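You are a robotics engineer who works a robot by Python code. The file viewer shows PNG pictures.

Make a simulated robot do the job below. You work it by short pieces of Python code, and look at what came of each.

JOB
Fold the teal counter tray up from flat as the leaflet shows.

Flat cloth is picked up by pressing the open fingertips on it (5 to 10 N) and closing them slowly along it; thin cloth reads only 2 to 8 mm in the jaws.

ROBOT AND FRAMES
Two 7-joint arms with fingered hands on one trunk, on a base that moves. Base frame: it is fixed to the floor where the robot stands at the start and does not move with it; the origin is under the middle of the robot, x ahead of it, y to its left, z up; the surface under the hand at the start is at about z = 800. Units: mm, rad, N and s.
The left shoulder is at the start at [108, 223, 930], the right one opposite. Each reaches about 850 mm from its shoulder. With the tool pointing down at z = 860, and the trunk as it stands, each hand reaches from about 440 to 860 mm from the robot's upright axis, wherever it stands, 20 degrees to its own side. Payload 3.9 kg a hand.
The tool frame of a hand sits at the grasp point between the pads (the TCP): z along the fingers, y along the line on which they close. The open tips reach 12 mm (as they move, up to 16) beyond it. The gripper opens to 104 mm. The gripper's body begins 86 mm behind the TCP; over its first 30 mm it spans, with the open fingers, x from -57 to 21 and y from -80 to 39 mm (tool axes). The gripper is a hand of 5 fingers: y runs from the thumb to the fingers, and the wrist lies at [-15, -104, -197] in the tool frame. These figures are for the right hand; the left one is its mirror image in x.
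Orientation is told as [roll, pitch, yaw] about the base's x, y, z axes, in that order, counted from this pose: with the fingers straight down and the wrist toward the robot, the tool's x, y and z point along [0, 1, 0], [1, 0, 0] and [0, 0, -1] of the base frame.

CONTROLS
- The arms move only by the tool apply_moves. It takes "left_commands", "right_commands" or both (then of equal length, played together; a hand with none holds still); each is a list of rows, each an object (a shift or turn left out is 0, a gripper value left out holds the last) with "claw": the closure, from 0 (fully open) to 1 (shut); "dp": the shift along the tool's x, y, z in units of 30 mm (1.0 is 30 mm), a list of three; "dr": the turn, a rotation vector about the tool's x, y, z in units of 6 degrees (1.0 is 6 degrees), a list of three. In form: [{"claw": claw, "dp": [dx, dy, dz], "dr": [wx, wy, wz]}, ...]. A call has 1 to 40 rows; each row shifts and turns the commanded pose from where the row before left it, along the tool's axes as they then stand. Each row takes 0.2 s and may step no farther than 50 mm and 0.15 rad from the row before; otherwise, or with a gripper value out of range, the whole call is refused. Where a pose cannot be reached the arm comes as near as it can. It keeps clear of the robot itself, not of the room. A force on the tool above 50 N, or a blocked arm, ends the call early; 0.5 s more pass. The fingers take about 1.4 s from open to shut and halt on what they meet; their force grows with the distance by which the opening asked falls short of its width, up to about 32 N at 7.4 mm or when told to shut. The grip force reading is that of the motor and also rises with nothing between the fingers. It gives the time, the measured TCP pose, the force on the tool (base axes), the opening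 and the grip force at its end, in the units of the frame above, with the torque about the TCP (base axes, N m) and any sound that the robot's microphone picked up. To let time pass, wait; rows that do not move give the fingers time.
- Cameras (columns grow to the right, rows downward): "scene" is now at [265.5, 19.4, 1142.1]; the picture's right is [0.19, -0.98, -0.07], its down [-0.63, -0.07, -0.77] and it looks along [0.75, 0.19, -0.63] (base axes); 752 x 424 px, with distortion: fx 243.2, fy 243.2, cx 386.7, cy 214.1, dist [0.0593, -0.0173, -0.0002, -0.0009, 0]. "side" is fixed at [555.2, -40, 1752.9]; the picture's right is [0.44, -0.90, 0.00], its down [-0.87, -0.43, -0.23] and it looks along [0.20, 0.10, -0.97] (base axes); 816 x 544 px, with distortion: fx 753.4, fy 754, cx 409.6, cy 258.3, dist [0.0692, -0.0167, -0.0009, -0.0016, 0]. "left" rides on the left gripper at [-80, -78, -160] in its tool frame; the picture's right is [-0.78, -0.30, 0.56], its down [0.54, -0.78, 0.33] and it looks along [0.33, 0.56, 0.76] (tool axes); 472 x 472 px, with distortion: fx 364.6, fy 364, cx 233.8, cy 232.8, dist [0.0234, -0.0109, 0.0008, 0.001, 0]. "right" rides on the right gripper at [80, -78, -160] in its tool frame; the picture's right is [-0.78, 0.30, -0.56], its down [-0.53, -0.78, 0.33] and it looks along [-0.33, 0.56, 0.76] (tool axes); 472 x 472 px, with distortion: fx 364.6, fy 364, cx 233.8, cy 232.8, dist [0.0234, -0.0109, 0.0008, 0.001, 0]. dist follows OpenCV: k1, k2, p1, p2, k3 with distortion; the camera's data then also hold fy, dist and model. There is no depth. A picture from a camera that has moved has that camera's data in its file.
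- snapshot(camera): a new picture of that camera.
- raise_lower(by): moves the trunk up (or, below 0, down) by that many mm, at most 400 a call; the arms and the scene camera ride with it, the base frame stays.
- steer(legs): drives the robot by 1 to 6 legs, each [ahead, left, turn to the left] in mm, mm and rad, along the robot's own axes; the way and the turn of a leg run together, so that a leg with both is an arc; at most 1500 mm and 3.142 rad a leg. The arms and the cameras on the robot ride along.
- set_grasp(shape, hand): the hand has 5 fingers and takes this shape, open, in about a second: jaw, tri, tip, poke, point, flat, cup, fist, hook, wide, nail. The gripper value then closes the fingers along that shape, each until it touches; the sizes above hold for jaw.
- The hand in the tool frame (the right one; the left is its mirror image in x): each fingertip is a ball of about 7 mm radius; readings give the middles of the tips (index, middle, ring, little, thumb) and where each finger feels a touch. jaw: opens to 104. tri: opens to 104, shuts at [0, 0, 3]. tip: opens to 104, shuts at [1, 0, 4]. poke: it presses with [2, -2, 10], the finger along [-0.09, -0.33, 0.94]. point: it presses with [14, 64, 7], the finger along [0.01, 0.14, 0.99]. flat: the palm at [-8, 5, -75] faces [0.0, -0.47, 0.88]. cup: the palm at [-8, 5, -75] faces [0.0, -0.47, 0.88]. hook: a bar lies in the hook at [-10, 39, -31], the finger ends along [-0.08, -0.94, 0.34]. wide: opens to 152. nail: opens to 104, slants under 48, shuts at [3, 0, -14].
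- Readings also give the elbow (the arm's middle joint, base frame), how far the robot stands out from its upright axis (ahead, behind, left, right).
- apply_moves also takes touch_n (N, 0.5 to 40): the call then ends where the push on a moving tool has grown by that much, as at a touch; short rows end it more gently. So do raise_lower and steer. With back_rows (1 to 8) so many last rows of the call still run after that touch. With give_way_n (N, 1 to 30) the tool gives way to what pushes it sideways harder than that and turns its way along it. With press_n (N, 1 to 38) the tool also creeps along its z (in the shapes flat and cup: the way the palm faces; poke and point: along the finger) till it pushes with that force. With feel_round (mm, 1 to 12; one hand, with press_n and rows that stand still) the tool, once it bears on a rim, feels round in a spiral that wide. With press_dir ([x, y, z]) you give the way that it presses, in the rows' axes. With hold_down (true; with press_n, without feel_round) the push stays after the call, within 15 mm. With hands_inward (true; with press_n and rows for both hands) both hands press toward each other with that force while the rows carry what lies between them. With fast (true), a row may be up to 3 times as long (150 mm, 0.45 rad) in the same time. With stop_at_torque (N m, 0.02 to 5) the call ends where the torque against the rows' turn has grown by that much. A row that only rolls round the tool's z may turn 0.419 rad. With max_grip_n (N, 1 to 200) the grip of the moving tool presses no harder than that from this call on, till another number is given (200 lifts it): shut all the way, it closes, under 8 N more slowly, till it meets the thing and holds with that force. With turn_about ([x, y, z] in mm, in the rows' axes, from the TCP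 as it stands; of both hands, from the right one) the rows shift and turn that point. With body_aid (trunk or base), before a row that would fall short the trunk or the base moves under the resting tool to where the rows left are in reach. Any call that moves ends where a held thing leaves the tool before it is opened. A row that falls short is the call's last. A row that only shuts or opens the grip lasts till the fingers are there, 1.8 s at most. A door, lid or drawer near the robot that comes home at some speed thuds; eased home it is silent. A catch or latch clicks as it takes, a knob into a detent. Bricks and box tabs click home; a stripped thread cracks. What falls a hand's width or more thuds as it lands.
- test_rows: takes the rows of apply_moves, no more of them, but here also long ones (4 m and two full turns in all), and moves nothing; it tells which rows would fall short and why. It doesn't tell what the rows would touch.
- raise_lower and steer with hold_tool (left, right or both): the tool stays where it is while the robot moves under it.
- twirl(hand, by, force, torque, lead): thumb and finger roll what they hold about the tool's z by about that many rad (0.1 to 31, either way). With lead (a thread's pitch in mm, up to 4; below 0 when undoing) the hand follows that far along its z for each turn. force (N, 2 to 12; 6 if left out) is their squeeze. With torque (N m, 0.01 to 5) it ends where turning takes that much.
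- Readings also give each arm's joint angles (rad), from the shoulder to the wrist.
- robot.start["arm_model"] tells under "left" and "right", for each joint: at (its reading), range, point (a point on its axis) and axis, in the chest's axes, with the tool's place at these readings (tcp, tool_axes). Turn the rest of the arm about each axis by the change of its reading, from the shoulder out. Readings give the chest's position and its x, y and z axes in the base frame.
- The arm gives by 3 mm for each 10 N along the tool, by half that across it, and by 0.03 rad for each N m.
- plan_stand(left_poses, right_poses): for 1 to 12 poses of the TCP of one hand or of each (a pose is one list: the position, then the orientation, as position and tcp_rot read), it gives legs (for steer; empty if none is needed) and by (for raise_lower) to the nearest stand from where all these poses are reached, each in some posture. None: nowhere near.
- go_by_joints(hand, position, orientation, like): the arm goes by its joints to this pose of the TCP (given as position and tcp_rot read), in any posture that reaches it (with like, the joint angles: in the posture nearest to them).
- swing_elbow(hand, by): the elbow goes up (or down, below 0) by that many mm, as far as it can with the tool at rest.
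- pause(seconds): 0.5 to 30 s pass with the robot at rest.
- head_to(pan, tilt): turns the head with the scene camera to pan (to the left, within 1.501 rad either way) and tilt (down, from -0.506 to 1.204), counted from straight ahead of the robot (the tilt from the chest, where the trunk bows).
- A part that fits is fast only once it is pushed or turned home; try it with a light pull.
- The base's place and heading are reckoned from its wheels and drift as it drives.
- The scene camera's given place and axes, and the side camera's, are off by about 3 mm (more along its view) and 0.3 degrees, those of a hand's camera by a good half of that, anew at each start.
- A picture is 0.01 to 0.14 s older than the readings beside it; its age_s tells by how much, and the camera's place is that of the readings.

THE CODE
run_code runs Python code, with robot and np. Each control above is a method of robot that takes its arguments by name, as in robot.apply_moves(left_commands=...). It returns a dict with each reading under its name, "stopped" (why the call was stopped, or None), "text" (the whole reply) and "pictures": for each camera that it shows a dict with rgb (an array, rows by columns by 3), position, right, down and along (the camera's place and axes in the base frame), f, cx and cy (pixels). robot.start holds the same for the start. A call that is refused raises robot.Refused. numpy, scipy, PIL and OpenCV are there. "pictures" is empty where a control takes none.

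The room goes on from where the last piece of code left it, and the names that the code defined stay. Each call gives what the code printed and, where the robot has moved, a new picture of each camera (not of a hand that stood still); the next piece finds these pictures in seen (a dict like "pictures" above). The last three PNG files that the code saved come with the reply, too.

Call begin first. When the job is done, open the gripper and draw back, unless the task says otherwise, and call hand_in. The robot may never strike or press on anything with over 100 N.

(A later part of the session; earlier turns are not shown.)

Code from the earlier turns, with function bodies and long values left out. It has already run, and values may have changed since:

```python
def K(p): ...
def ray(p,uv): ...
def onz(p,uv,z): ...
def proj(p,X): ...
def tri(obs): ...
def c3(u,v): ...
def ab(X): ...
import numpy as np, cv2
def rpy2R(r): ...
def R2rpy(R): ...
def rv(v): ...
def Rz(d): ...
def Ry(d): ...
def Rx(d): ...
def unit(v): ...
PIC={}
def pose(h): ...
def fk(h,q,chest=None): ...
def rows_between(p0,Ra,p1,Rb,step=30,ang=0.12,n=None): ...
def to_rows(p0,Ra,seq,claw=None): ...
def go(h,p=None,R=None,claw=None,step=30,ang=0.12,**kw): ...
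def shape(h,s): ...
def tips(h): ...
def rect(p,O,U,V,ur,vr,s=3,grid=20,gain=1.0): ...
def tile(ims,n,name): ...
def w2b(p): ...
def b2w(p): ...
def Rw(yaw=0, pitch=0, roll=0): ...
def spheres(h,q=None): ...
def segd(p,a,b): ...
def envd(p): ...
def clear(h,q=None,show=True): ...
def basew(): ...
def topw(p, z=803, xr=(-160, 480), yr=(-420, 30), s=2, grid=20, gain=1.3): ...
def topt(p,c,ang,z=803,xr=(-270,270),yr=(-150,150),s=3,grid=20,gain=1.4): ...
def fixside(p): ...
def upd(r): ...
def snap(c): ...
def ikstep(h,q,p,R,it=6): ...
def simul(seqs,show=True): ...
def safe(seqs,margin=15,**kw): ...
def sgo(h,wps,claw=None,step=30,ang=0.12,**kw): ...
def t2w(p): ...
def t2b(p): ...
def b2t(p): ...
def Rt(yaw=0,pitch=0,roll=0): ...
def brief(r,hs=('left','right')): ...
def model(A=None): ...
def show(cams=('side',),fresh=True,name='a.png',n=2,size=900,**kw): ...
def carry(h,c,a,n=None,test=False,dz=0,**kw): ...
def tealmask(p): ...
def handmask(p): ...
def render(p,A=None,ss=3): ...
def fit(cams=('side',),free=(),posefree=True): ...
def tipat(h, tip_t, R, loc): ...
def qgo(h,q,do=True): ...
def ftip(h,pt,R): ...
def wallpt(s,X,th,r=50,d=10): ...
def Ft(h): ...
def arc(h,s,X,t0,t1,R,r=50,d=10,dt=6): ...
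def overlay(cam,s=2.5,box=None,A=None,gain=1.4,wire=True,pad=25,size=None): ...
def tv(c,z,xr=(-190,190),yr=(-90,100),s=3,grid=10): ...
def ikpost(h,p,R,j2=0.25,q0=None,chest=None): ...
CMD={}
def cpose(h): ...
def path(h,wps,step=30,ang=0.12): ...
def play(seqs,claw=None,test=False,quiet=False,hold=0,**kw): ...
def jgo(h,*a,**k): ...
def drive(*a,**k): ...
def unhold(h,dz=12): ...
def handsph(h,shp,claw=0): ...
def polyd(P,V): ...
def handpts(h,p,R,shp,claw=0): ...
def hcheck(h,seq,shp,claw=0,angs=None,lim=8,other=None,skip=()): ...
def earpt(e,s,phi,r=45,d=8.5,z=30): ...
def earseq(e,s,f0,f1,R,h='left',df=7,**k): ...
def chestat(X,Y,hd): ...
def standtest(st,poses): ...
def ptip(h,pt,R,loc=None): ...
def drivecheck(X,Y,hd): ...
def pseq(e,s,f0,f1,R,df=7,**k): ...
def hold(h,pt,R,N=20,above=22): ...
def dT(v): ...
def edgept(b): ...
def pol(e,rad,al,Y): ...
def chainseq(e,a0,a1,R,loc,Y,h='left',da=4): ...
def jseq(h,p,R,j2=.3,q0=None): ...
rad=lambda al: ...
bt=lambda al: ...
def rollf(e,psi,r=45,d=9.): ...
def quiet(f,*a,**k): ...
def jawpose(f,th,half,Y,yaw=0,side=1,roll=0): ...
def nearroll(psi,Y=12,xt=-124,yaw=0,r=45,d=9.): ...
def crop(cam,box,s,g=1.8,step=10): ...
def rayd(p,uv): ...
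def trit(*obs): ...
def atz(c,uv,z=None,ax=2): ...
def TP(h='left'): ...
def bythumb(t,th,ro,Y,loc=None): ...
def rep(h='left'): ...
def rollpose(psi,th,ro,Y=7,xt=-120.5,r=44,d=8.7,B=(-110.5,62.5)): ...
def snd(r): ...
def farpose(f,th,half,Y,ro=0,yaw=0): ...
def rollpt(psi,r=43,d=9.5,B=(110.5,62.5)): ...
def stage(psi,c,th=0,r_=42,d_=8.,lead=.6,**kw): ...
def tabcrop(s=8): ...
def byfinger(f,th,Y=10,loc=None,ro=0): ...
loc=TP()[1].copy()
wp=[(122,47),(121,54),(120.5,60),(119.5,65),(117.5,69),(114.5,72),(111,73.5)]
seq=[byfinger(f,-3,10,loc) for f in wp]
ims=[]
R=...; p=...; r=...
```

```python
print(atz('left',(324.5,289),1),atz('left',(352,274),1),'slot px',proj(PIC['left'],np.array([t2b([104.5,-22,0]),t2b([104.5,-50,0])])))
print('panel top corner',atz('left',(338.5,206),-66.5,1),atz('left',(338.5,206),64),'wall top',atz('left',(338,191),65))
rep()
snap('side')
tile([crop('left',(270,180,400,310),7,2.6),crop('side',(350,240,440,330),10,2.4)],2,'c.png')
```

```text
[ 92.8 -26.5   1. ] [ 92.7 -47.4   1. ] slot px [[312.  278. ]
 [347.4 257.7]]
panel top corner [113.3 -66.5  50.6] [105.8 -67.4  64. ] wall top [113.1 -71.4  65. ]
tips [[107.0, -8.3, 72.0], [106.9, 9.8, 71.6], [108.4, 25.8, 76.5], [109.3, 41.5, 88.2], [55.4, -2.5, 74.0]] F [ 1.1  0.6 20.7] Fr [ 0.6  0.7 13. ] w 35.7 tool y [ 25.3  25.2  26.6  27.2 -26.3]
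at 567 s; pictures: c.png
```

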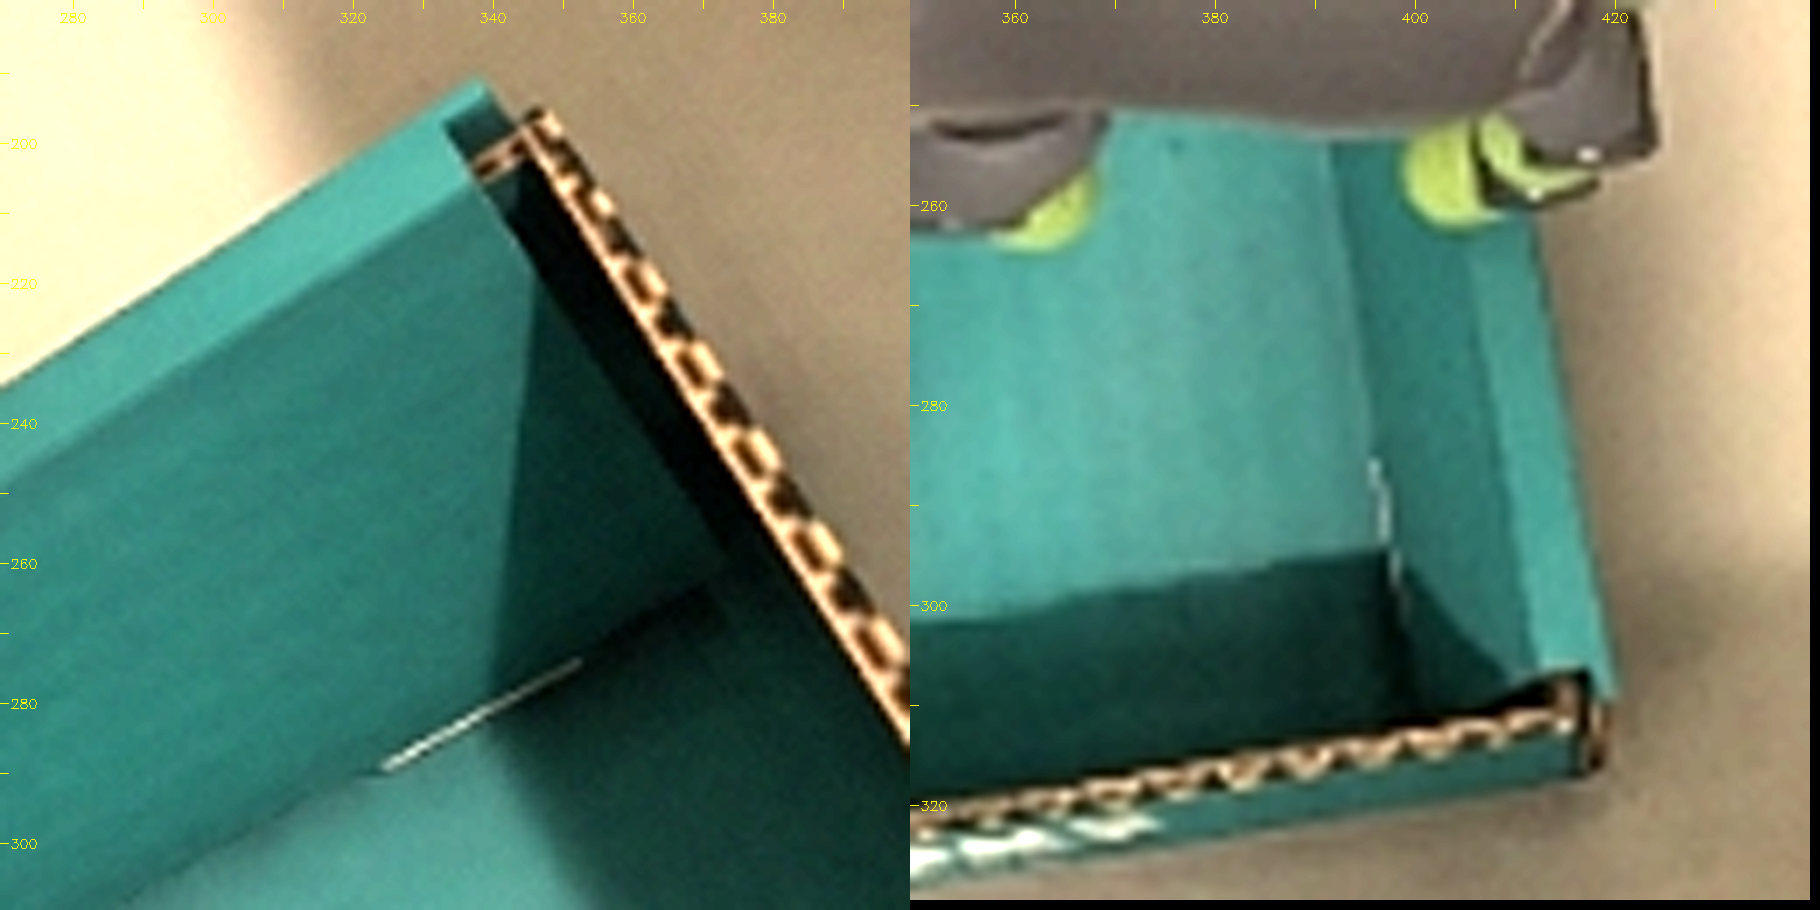

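```python
ims=[]
def meas():
    snap('left');P=PIC['left']
    # white tab line: brightest, least saturated pixels in the tray interior
    im=P['rgb'].astype(float);m=np.zeros(im.shape[:2],'u1')
    q=proj(P,np.array([t2b(x) for x in ([60,-24,10],[108,-24,0],[108,-36,0],[60,-36,10])])).astype(np.int32);cv2.fillPoly(m,[q],1)
    w=cv2.GaussianBlur(im[...,0],(3,3),0)*m
    ys,xs=np.where(w>.75*w.max())
    return atz('left',(xs.mean(),ys.mean()),1)
print(meas())
for k in range(3):
    p,R=cpose('left')
    r=play({'left':[(p+dT([.8,0,0]),R),(p+dT([1.6,0,-.3]),R)]},quiet=True)
    tb=meas();ims.append(crop('left',(260,180,400,320),4.5,2.2))
    print(k,r['stopped'],'F',Ft('left'),'idx',b2t(tips('left')[0]),'tab',tb,r.get('left_touch'),r.get('heard'))
    if r.get('heard') or np.linalg.norm(Ft('left'))>26: break
tile(ims,3,'c.png')
```

```text
[ 77.4 -27.4   1. ]
0 None F [ 0.3  0.8 20.8] idx [106.5  -6.   72.4] tab [ 82.9 -28.7   1. ] [[-9.5, 25.5, 11.1], [7.2, 24.6, 10.4], None, None, None] None
1 None F [-2.6  0.7 21.8] idx [107.9  -6.1  70.7] tab [ 84.1 -28.9   1. ] [[-11.0, 24.5, 12.7], [5.5, 24.1, 11.6], None, None, None] None
2 None F [-5.   3.1 22.2] idx [107.8  -6.1  70.7] tab [ 74.5 -26.9   1. ] [[-10.1, 24.1, 11.8], [7.0, 24.3, 11.2], None, None, None] None
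at 570 s; pictures: scene, side, c.png
```

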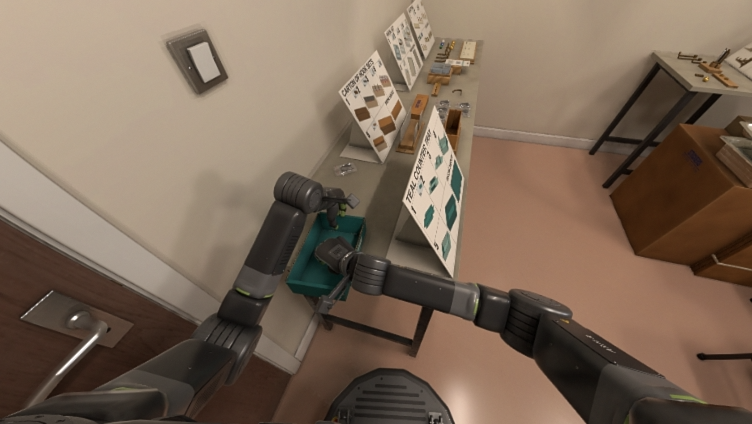

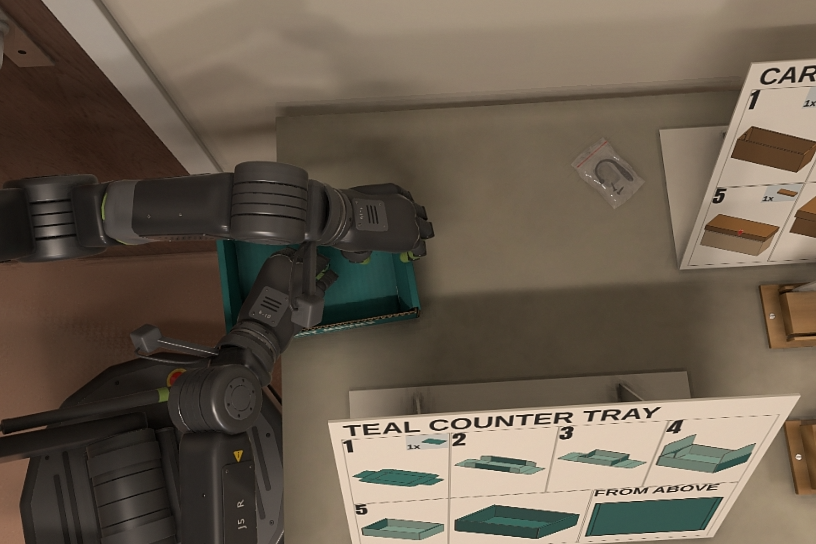

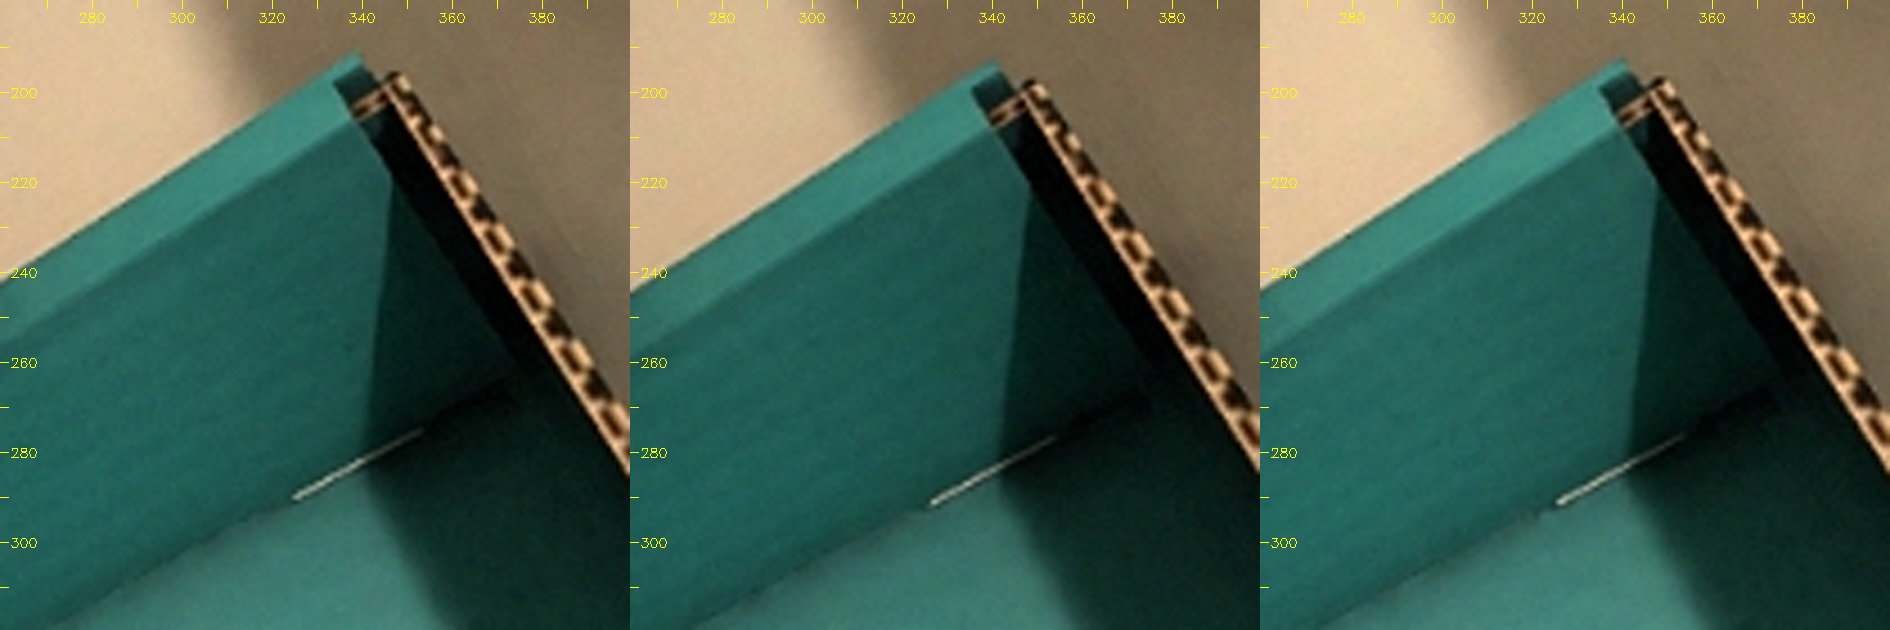

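```python
def st(d,n=2,label=''):
    p,R=cpose('left')
    r=play({'left':[(p+dT(np.array(d,float)*(i+1)/n),R) for i in range(n)]},quiet=True)
    print(label,r['stopped'],'F',Ft('left'),'idx',b2t(tips('left')[0]),'mid',b2t(tips('left')[1]),[None if x is None else np.round(b2t(pose('left')[0]+pose('left')[1]@np.array(x)),1).tolist() for x in (r.get('left_touch') or [])],r.get('heard'))
    return r
ims=[]
r=st([-3,0,13],5,'up');snap('left');ims.append(crop('left',(260,180,410,330),4.2,2.2))
r=st([-4,0,0],3,'in');snap('left');ims.append(crop('left',(260,180,410,330),4.2,2.2))
for k in range(4):
    r=st([0,0,-2.2],2,k);snap('left');ims.append(crop('left',(260,180,410,330),4.2,2.2))
    if r.get('heard') or np.linalg.norm(Ft('left'))>18: break
tile(ims,3,'c.png')
```

```text
up None F [-0.4 -0.2  3. ] idx [103.7  -7.6  70.4] mid [106.8   9.2  70. ] [None, [106.8, 5.9, 62.6], None, None, None] None
in None F [-0.3  0.5  0.5] idx [101.3  -7.1  69.8] mid [102.7  11.6  69.3] [] None
0 None F [0.4 0.4 1.3] idx [100.6  -8.9  69. ] mid [99.9  8.5 68.8] [None, [105.4, 6.8, 63.6], None, None, None] None
1 None F [-0.6 -0.3  3.5] idx [101.3  -8.5  68.1] mid [100.7   9.4  68.7] [[106.1, -7.7, 63.5], [106.1, 7.1, 64.3], None, None, None] None
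2 None F [-1.5 -0.3  5.5] idx [101.5  -9.1  68.1] mid [100.7   8.5  68.3] [[105.6, -8.3, 63.6], [105.7, 5.6, 63.5], None, None, None] None
3 None F [-3.2  0.3  8.7] idx [99.3 -7.1 66.6] mid [100.6   9.4  66.9] [[106.6, -7.1, 62.1], [105.6, 7.9, 63.4], None, None, None] None
at 576 s; pictures: scene, left, side, c.png
```

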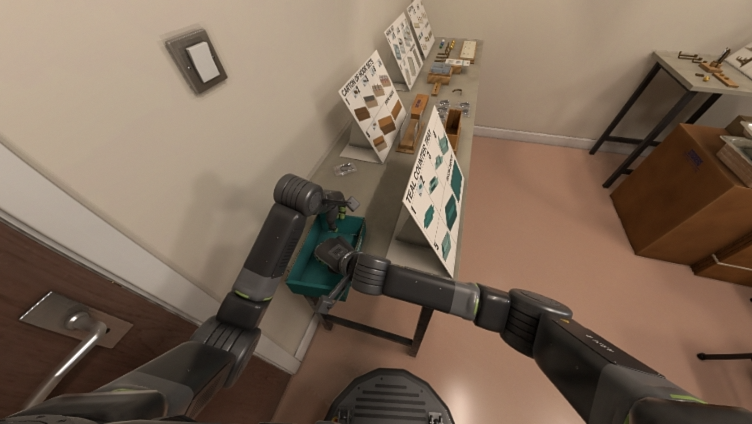

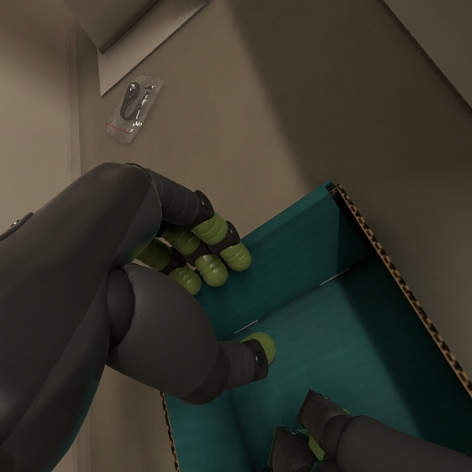

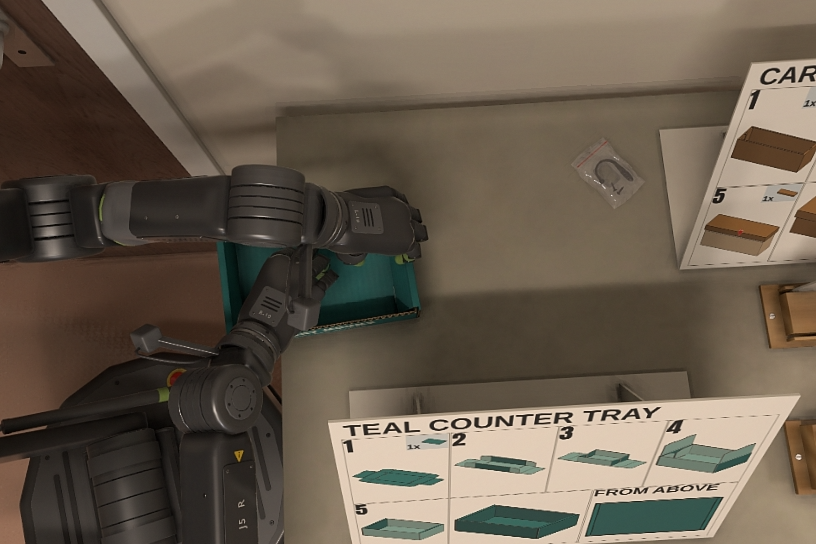

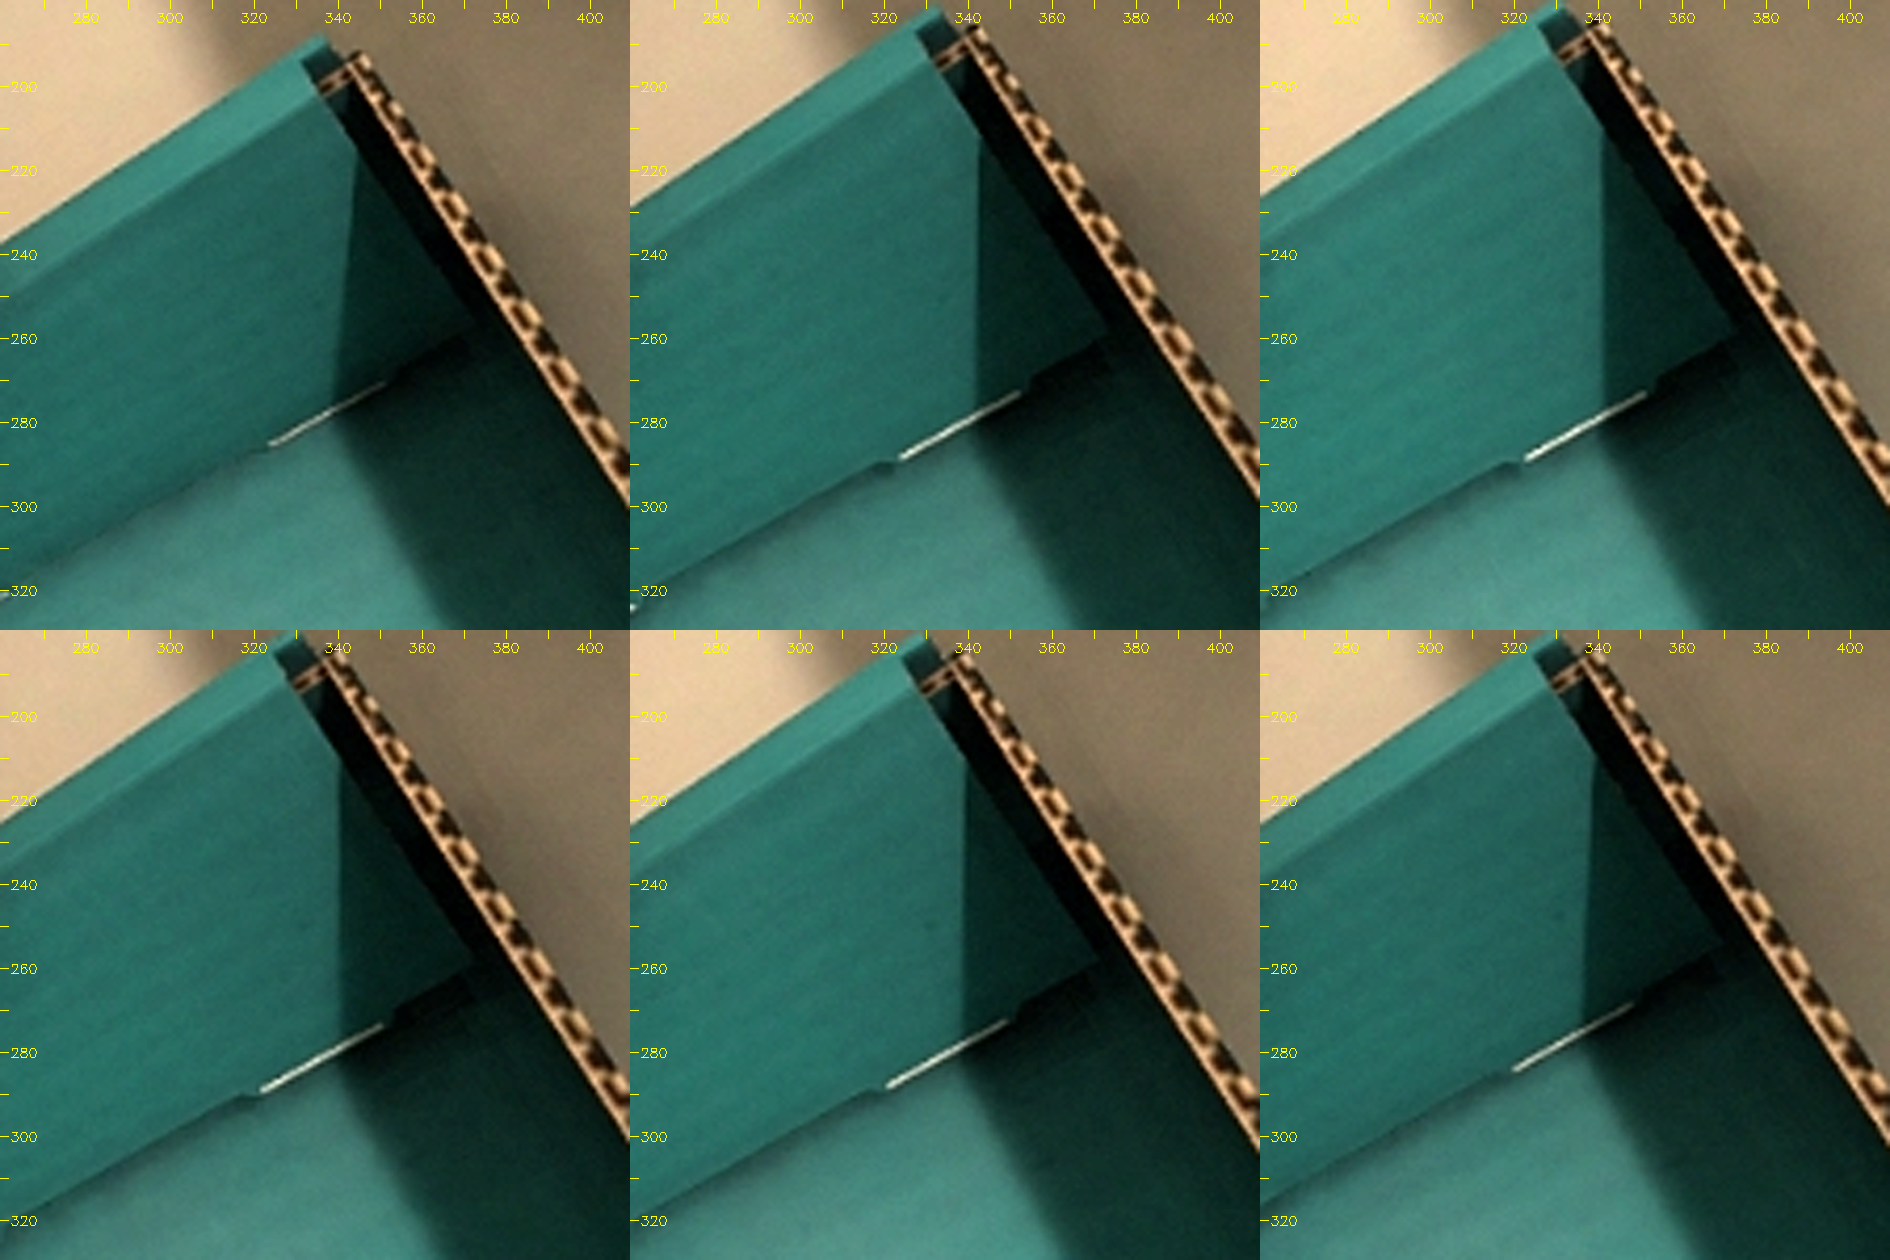

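```python
ims=[]
for k in range(6):
    r=st([0.4,0,-1.6],2,k);snap('left');ims.append(crop('left',(260,170,410,320),4.2,2.2))
    if r.get('heard') or np.linalg.norm(Ft('left'))>18: break
tile(ims,3,'c.png')
```

```text
0 None F [-5.9 -0.3 11. ] idx [101.2  -6.8  66.9] mid [99.7  9.9 66.6] [[105.6, -6.8, 62.3], [105.5, 5.7, 63.1], None, None, None] None
1 None F [-6.8  0.  12.5] idx [101.1  -7.1  66.4] mid [100.7   9.7  67.3] [[105.7, -7.1, 62.3], [106.0, 6.2, 61.8], None, None, None] None
2 None F [-9.8 -0.4 16.7] idx [101.1  -6.7  66.3] mid [100.6  10.1  67.2] [[105.7, -6.5, 62.3], [106.9, 6.6, 62.4], None, None, None] None
at 579 s; pictures: scene, side, c.png
```

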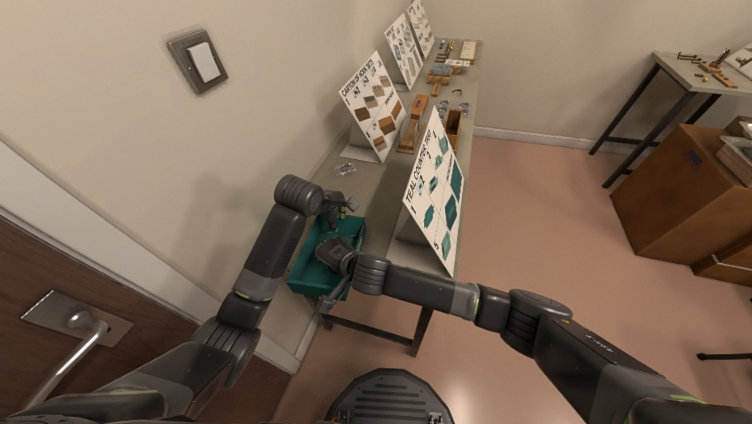

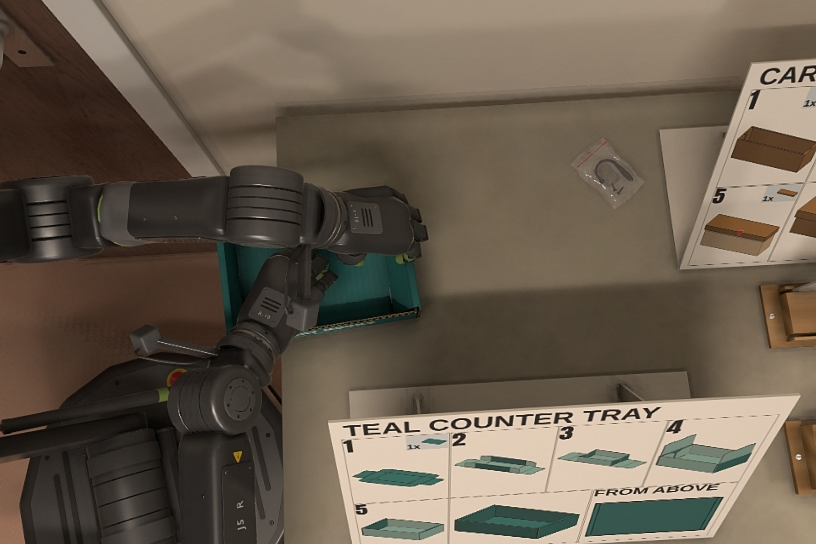

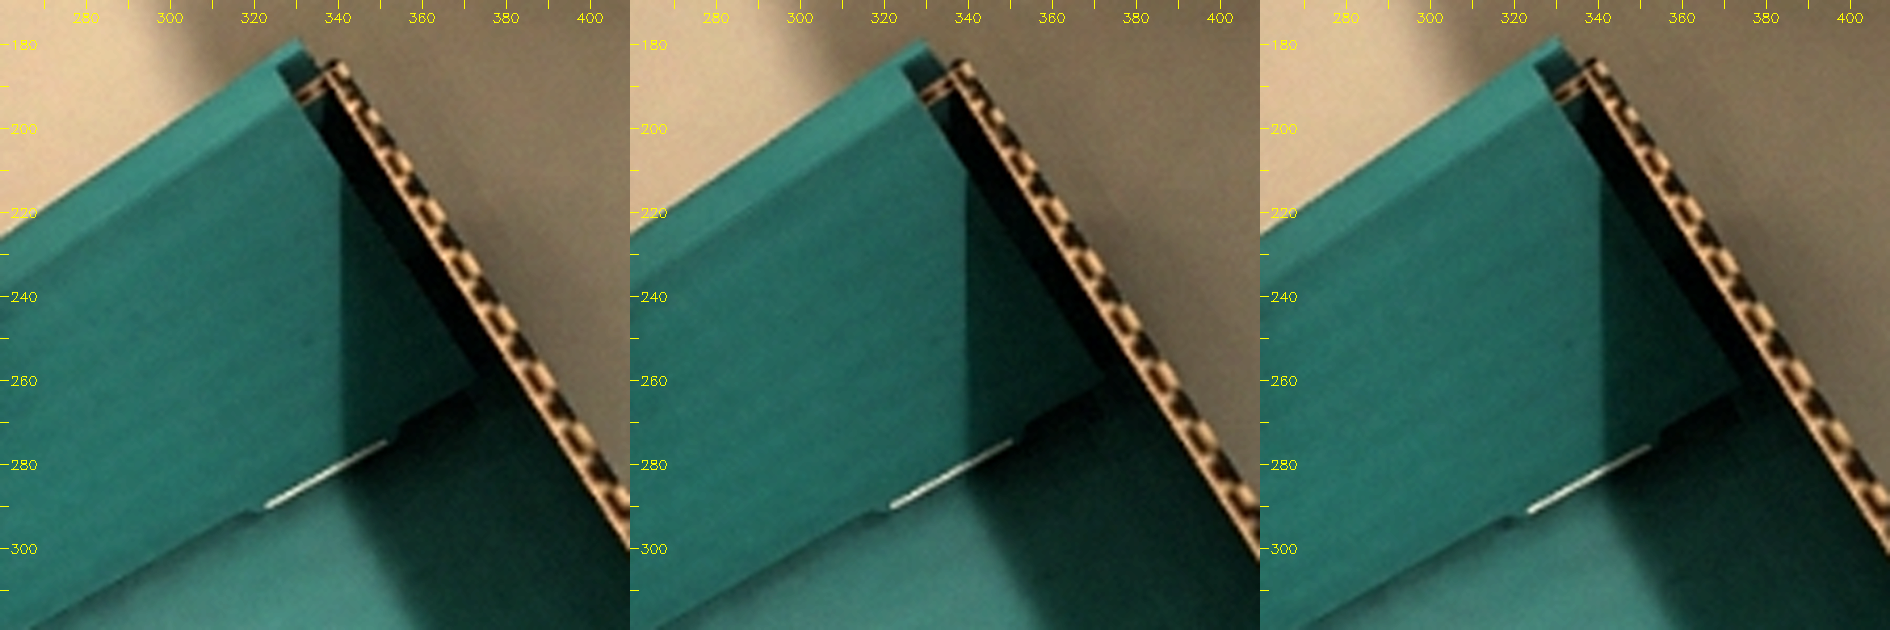

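```python
r=st([-3,0,16],5,'up')
CMD.pop('left',None)
loc=TP()[1].copy()
seq=rows_between(*pose('left'),*byfinger((110,82),-3,10,loc),step=6)
seq+=rows_between(*seq[-1],*byfinger((126,78),-3,10,loc),step=6)
seq+=rows_between(*seq[-1],*byfinger((125,50),-3,10,loc),step=7)
seq+=rows_between(*seq[-1],*byfinger((122.5,22),-3,10,loc),step=7)
r=safe({'left':seq},margin=5,touch_n=5,claw={'left':.68})
rep();snd(r)
show(('side','left'),size=900,n=2,gain=1.9,wire=False)
```

```text
up None F [-1.6 -0.1  1.1] idx [101.7  -6.3  73.8] mid [109.4  11.9  72. ] [None, [111.7, 8.3, 64.5], None, None, None] None
sim n=15 err=0.1 {'l-handle': (65, 'elbow', 0), 'l-leaf': (70, 'cam', 2), 'self': (7, 'wrist/palm', 14)} {'left': [0.4, 0.2, -0.3, 1.7, 0.2, -1.4, 0.3]}
t=582.6 stop=stopped in row 9 (left hand): the force on the tool changed by as much as was asked; the commanded pose now lies on the row's line, as far along as the tool got
 l W=[ 154.3 -223.9  878.4] ypr=[ 5.8 -3.   0.3] F=[ 0.3 -0.1  0.5] w=34.2 gf=0.1 el=[-203. -169.  935.] idxT=[115.7  -9.   68.3] clr={'leaf': (67, 'cam')}
tips [[115.7, -9.0, 68.3], [116.7, 8.1, 69.4], [115.7, 25.1, 73.1], [118.1, 39.2, 85.4], [68.1, -3.8, 72.9]] F [ 0.3 -0.1  0.5] Fr [ 1.1 -0.7 14.5] w 34.2 tool y [ 24.   25.   23.9  25.7 -23.8]
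SOUND []
at 583 s; pictures: scene, left, side, a.png
```

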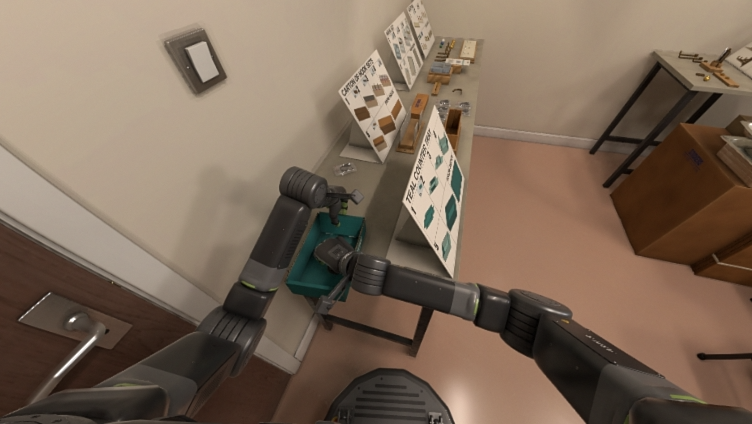

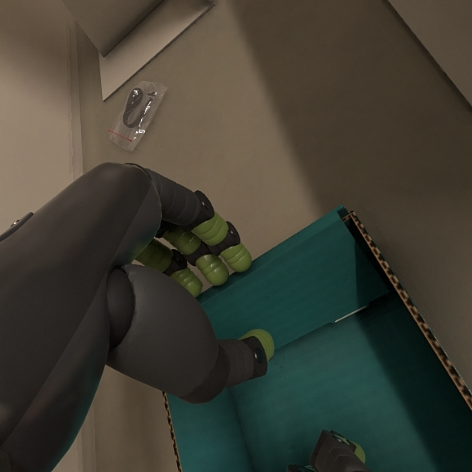

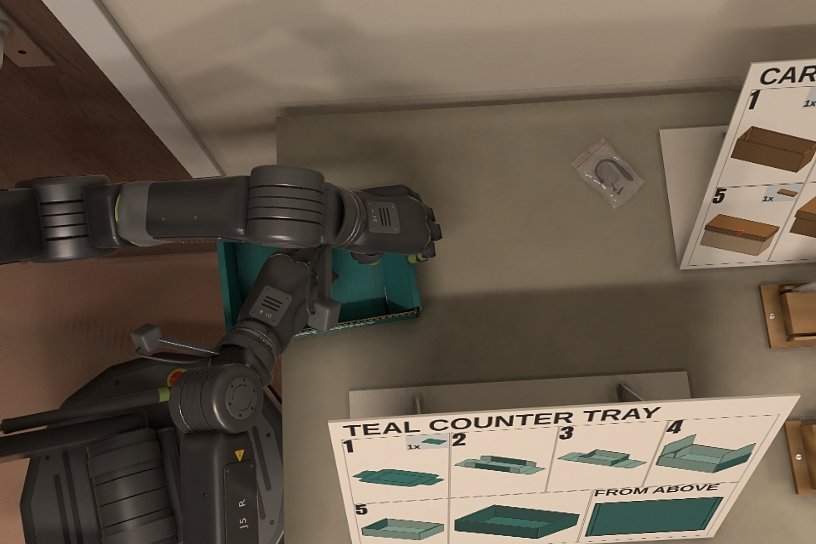

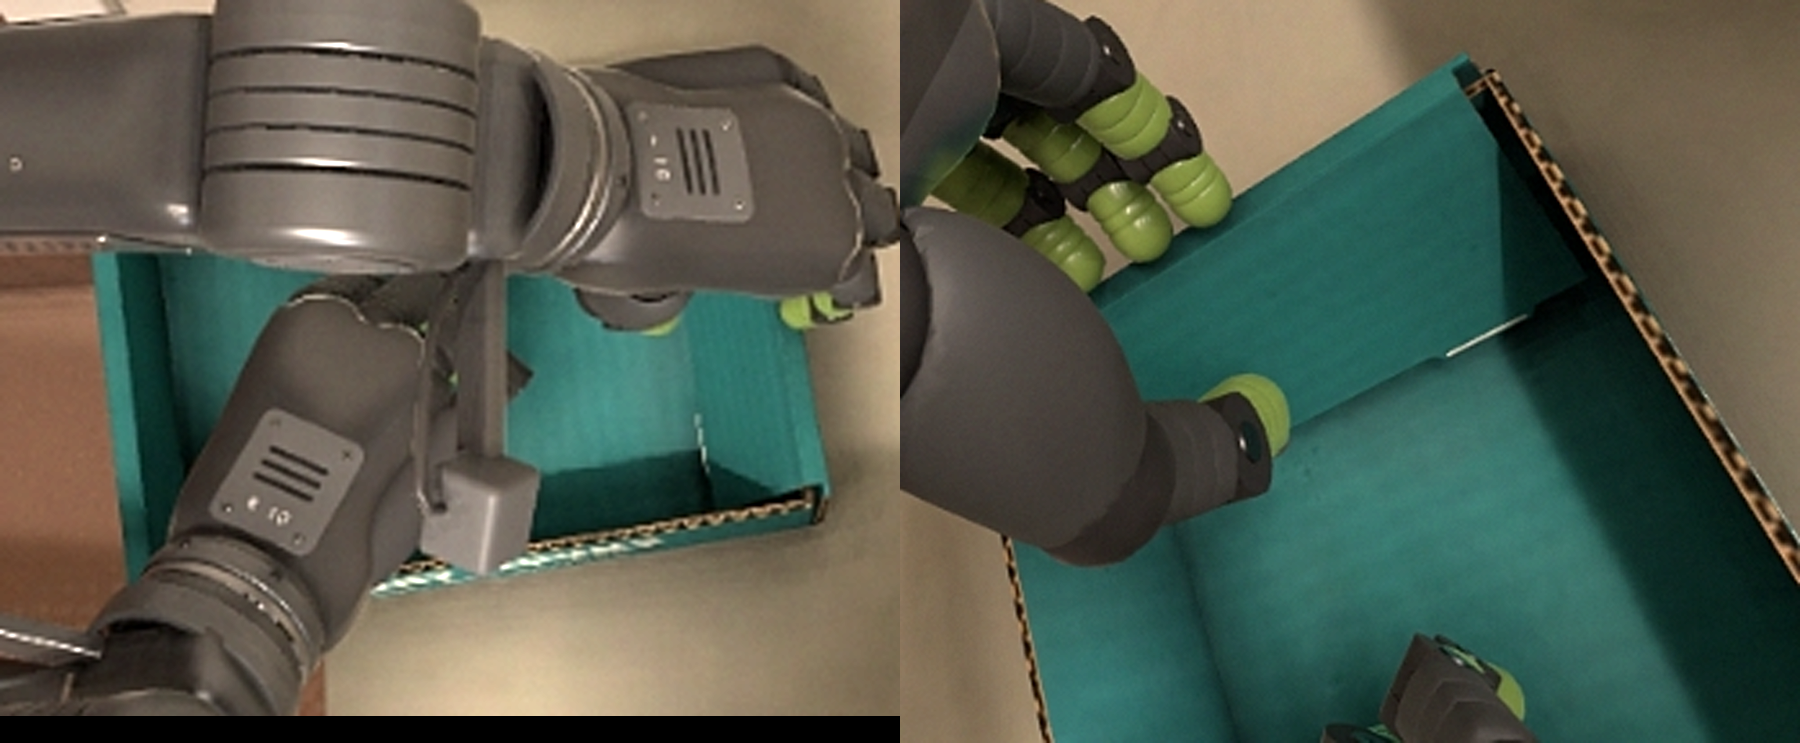

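```python
CMD.pop('left',None)
loc=TP()[1].copy()
seq=rows_between(*pose('left'),*byfinger((126,73),-3,10,loc),step=5)
seq+=rows_between(*seq[-1],*byfinger((126,50),-3,10,loc),step=7)
seq+=rows_between(*seq[-1],*byfinger((123,22),-3,10,loc),step=7)
r=safe({'left':seq},margin=5,touch_n=5)
rep();snd(r)
show(('side','left'),size=900,n=2,gain=1.9,wire=False)
```

```text
sim n=12 err=0.0 {'l-handle': (70, 'elbow', 1), 'l-leaf': (70, 'cam', 0), 'self': (14, 'wrist/palm', 11)} {'left': [0.5, 0.2, -0.3, 1.6, 0.2, -1.4, 0.2]}
t=585.8 stop=None
 l W=[ 159.8 -222.3  831.4] ypr=[ 5.4 -3.  -0.1] F=[ 1.  -1.1  0.3] w=34.6 gf=0.0 el=[-215. -172.  926.] idxT=[121.3  -8.1  21.4] clr={} touch=[[-5.5, 18.0, 3.8], None, None, None, None]
tips [[121.3, -8.1, 21.4], [121.3, 8.7, 22.8], [121.5, 26.0, 25.9], [124.0, 40.1, 38.1], [73.7, -2.6, 25.9]] F [ 0.9 -1.2  0.3] Fr [ 0.  -0.1 14.4] w 34.6 tool y [ 24.   23.9  23.9  25.7 -23.8]
SOUND []
at 586 s; pictures: scene, left, side, a.png
```

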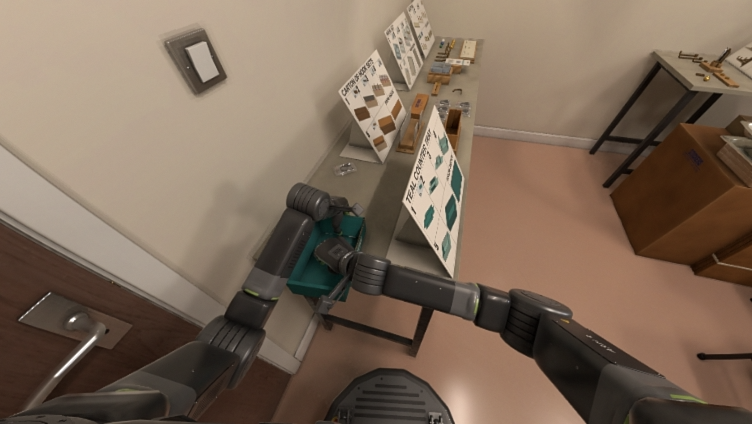

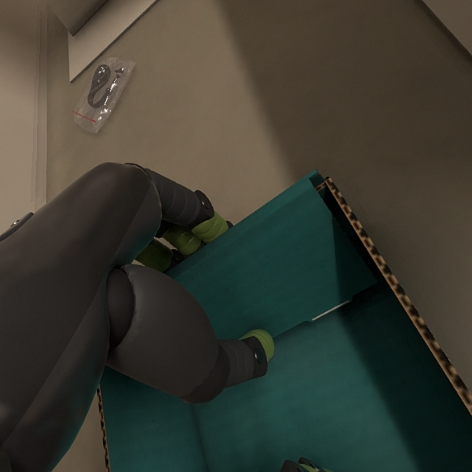

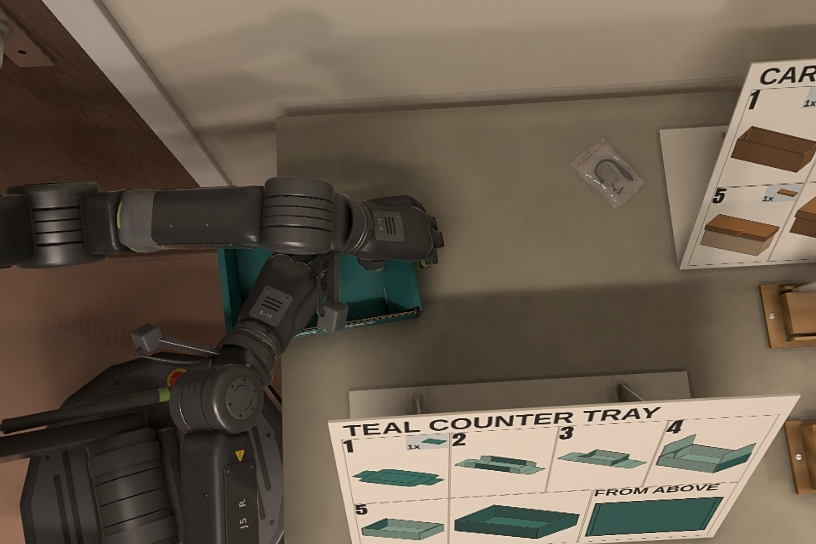

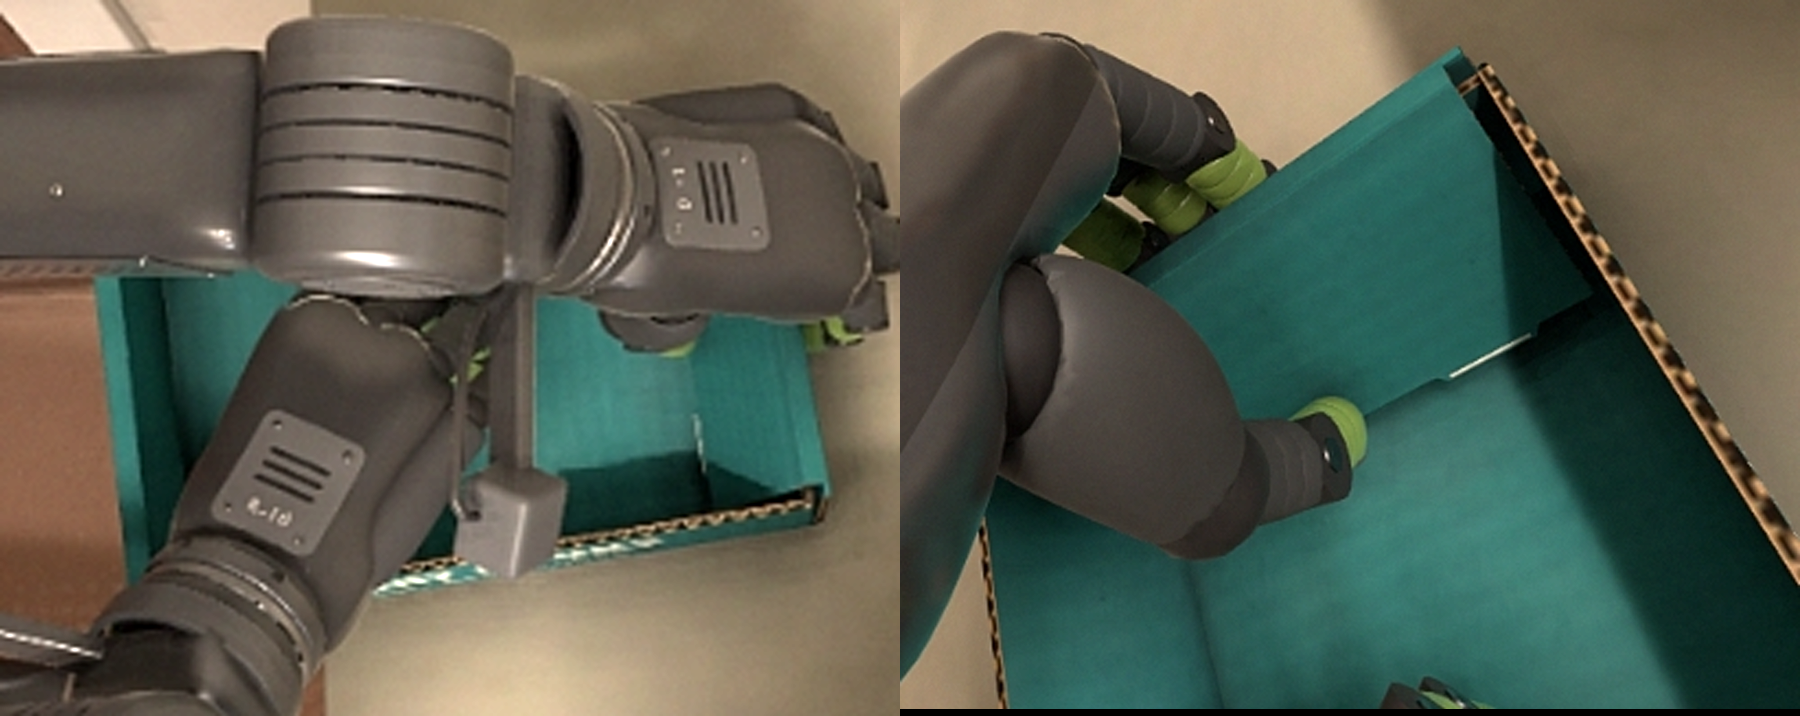

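```python
ims=[]
def pinch(c,x,dz,g,n=3,hold=2):
    p,R=cpose('left');x0=b2t(p)[0]
    r=play({'left':[(p+dT(np.array([x-x0,0,dz])*(i+1)/n),R) for i in range(n)]},claw={'left':c},max_grip_n=g,quiet=True,hold=hold)
    print(c,r['stopped'],'F',Ft('left'),'thumb',b2t(tips('left')[4]),'mid',b2t(tips('left')[1]),'w',r['left_grip_width'],'gf',r['left_finger_force'],r.get('heard'))
    snap('left');ims.append(crop('left',(250,170,400,330),4.2,2.4));return r
print(b2t(cpose('left')[0]))
r=pinch(.76,101.5,-4.5,10)
r=pinch(.83,105,-3,10)
r=pinch([.88,.94,1],108.5,-1.5,14)
tile(ims,3,'c.png')
```

```text
[98.2 -1.1 27.3]
0.76 stopped in row 5 (left hand): the held thing left the tool; the commanded pose is now the measured one F [-0.9  0.4 -0.1] thumb [81.4  0.4 22. ] mid [120.8  10.9  18.2] w 24.1 gf 0.1 None
0.83 None F [ 1.1 -1.   2.4] thumb [92.6 -2.5 20.8] mid [120.    9.6  17.2] w 16.6 gf 2.3 None
[0.88, 0.94, 1] None F [-3.1  1.1  3.2] thumb [98.9 -0.4 18.8] mid [119.3   9.2  17.2] w 12.6 gf 14.1 None
at 591 s; pictures: scene, left, side, c.png
```

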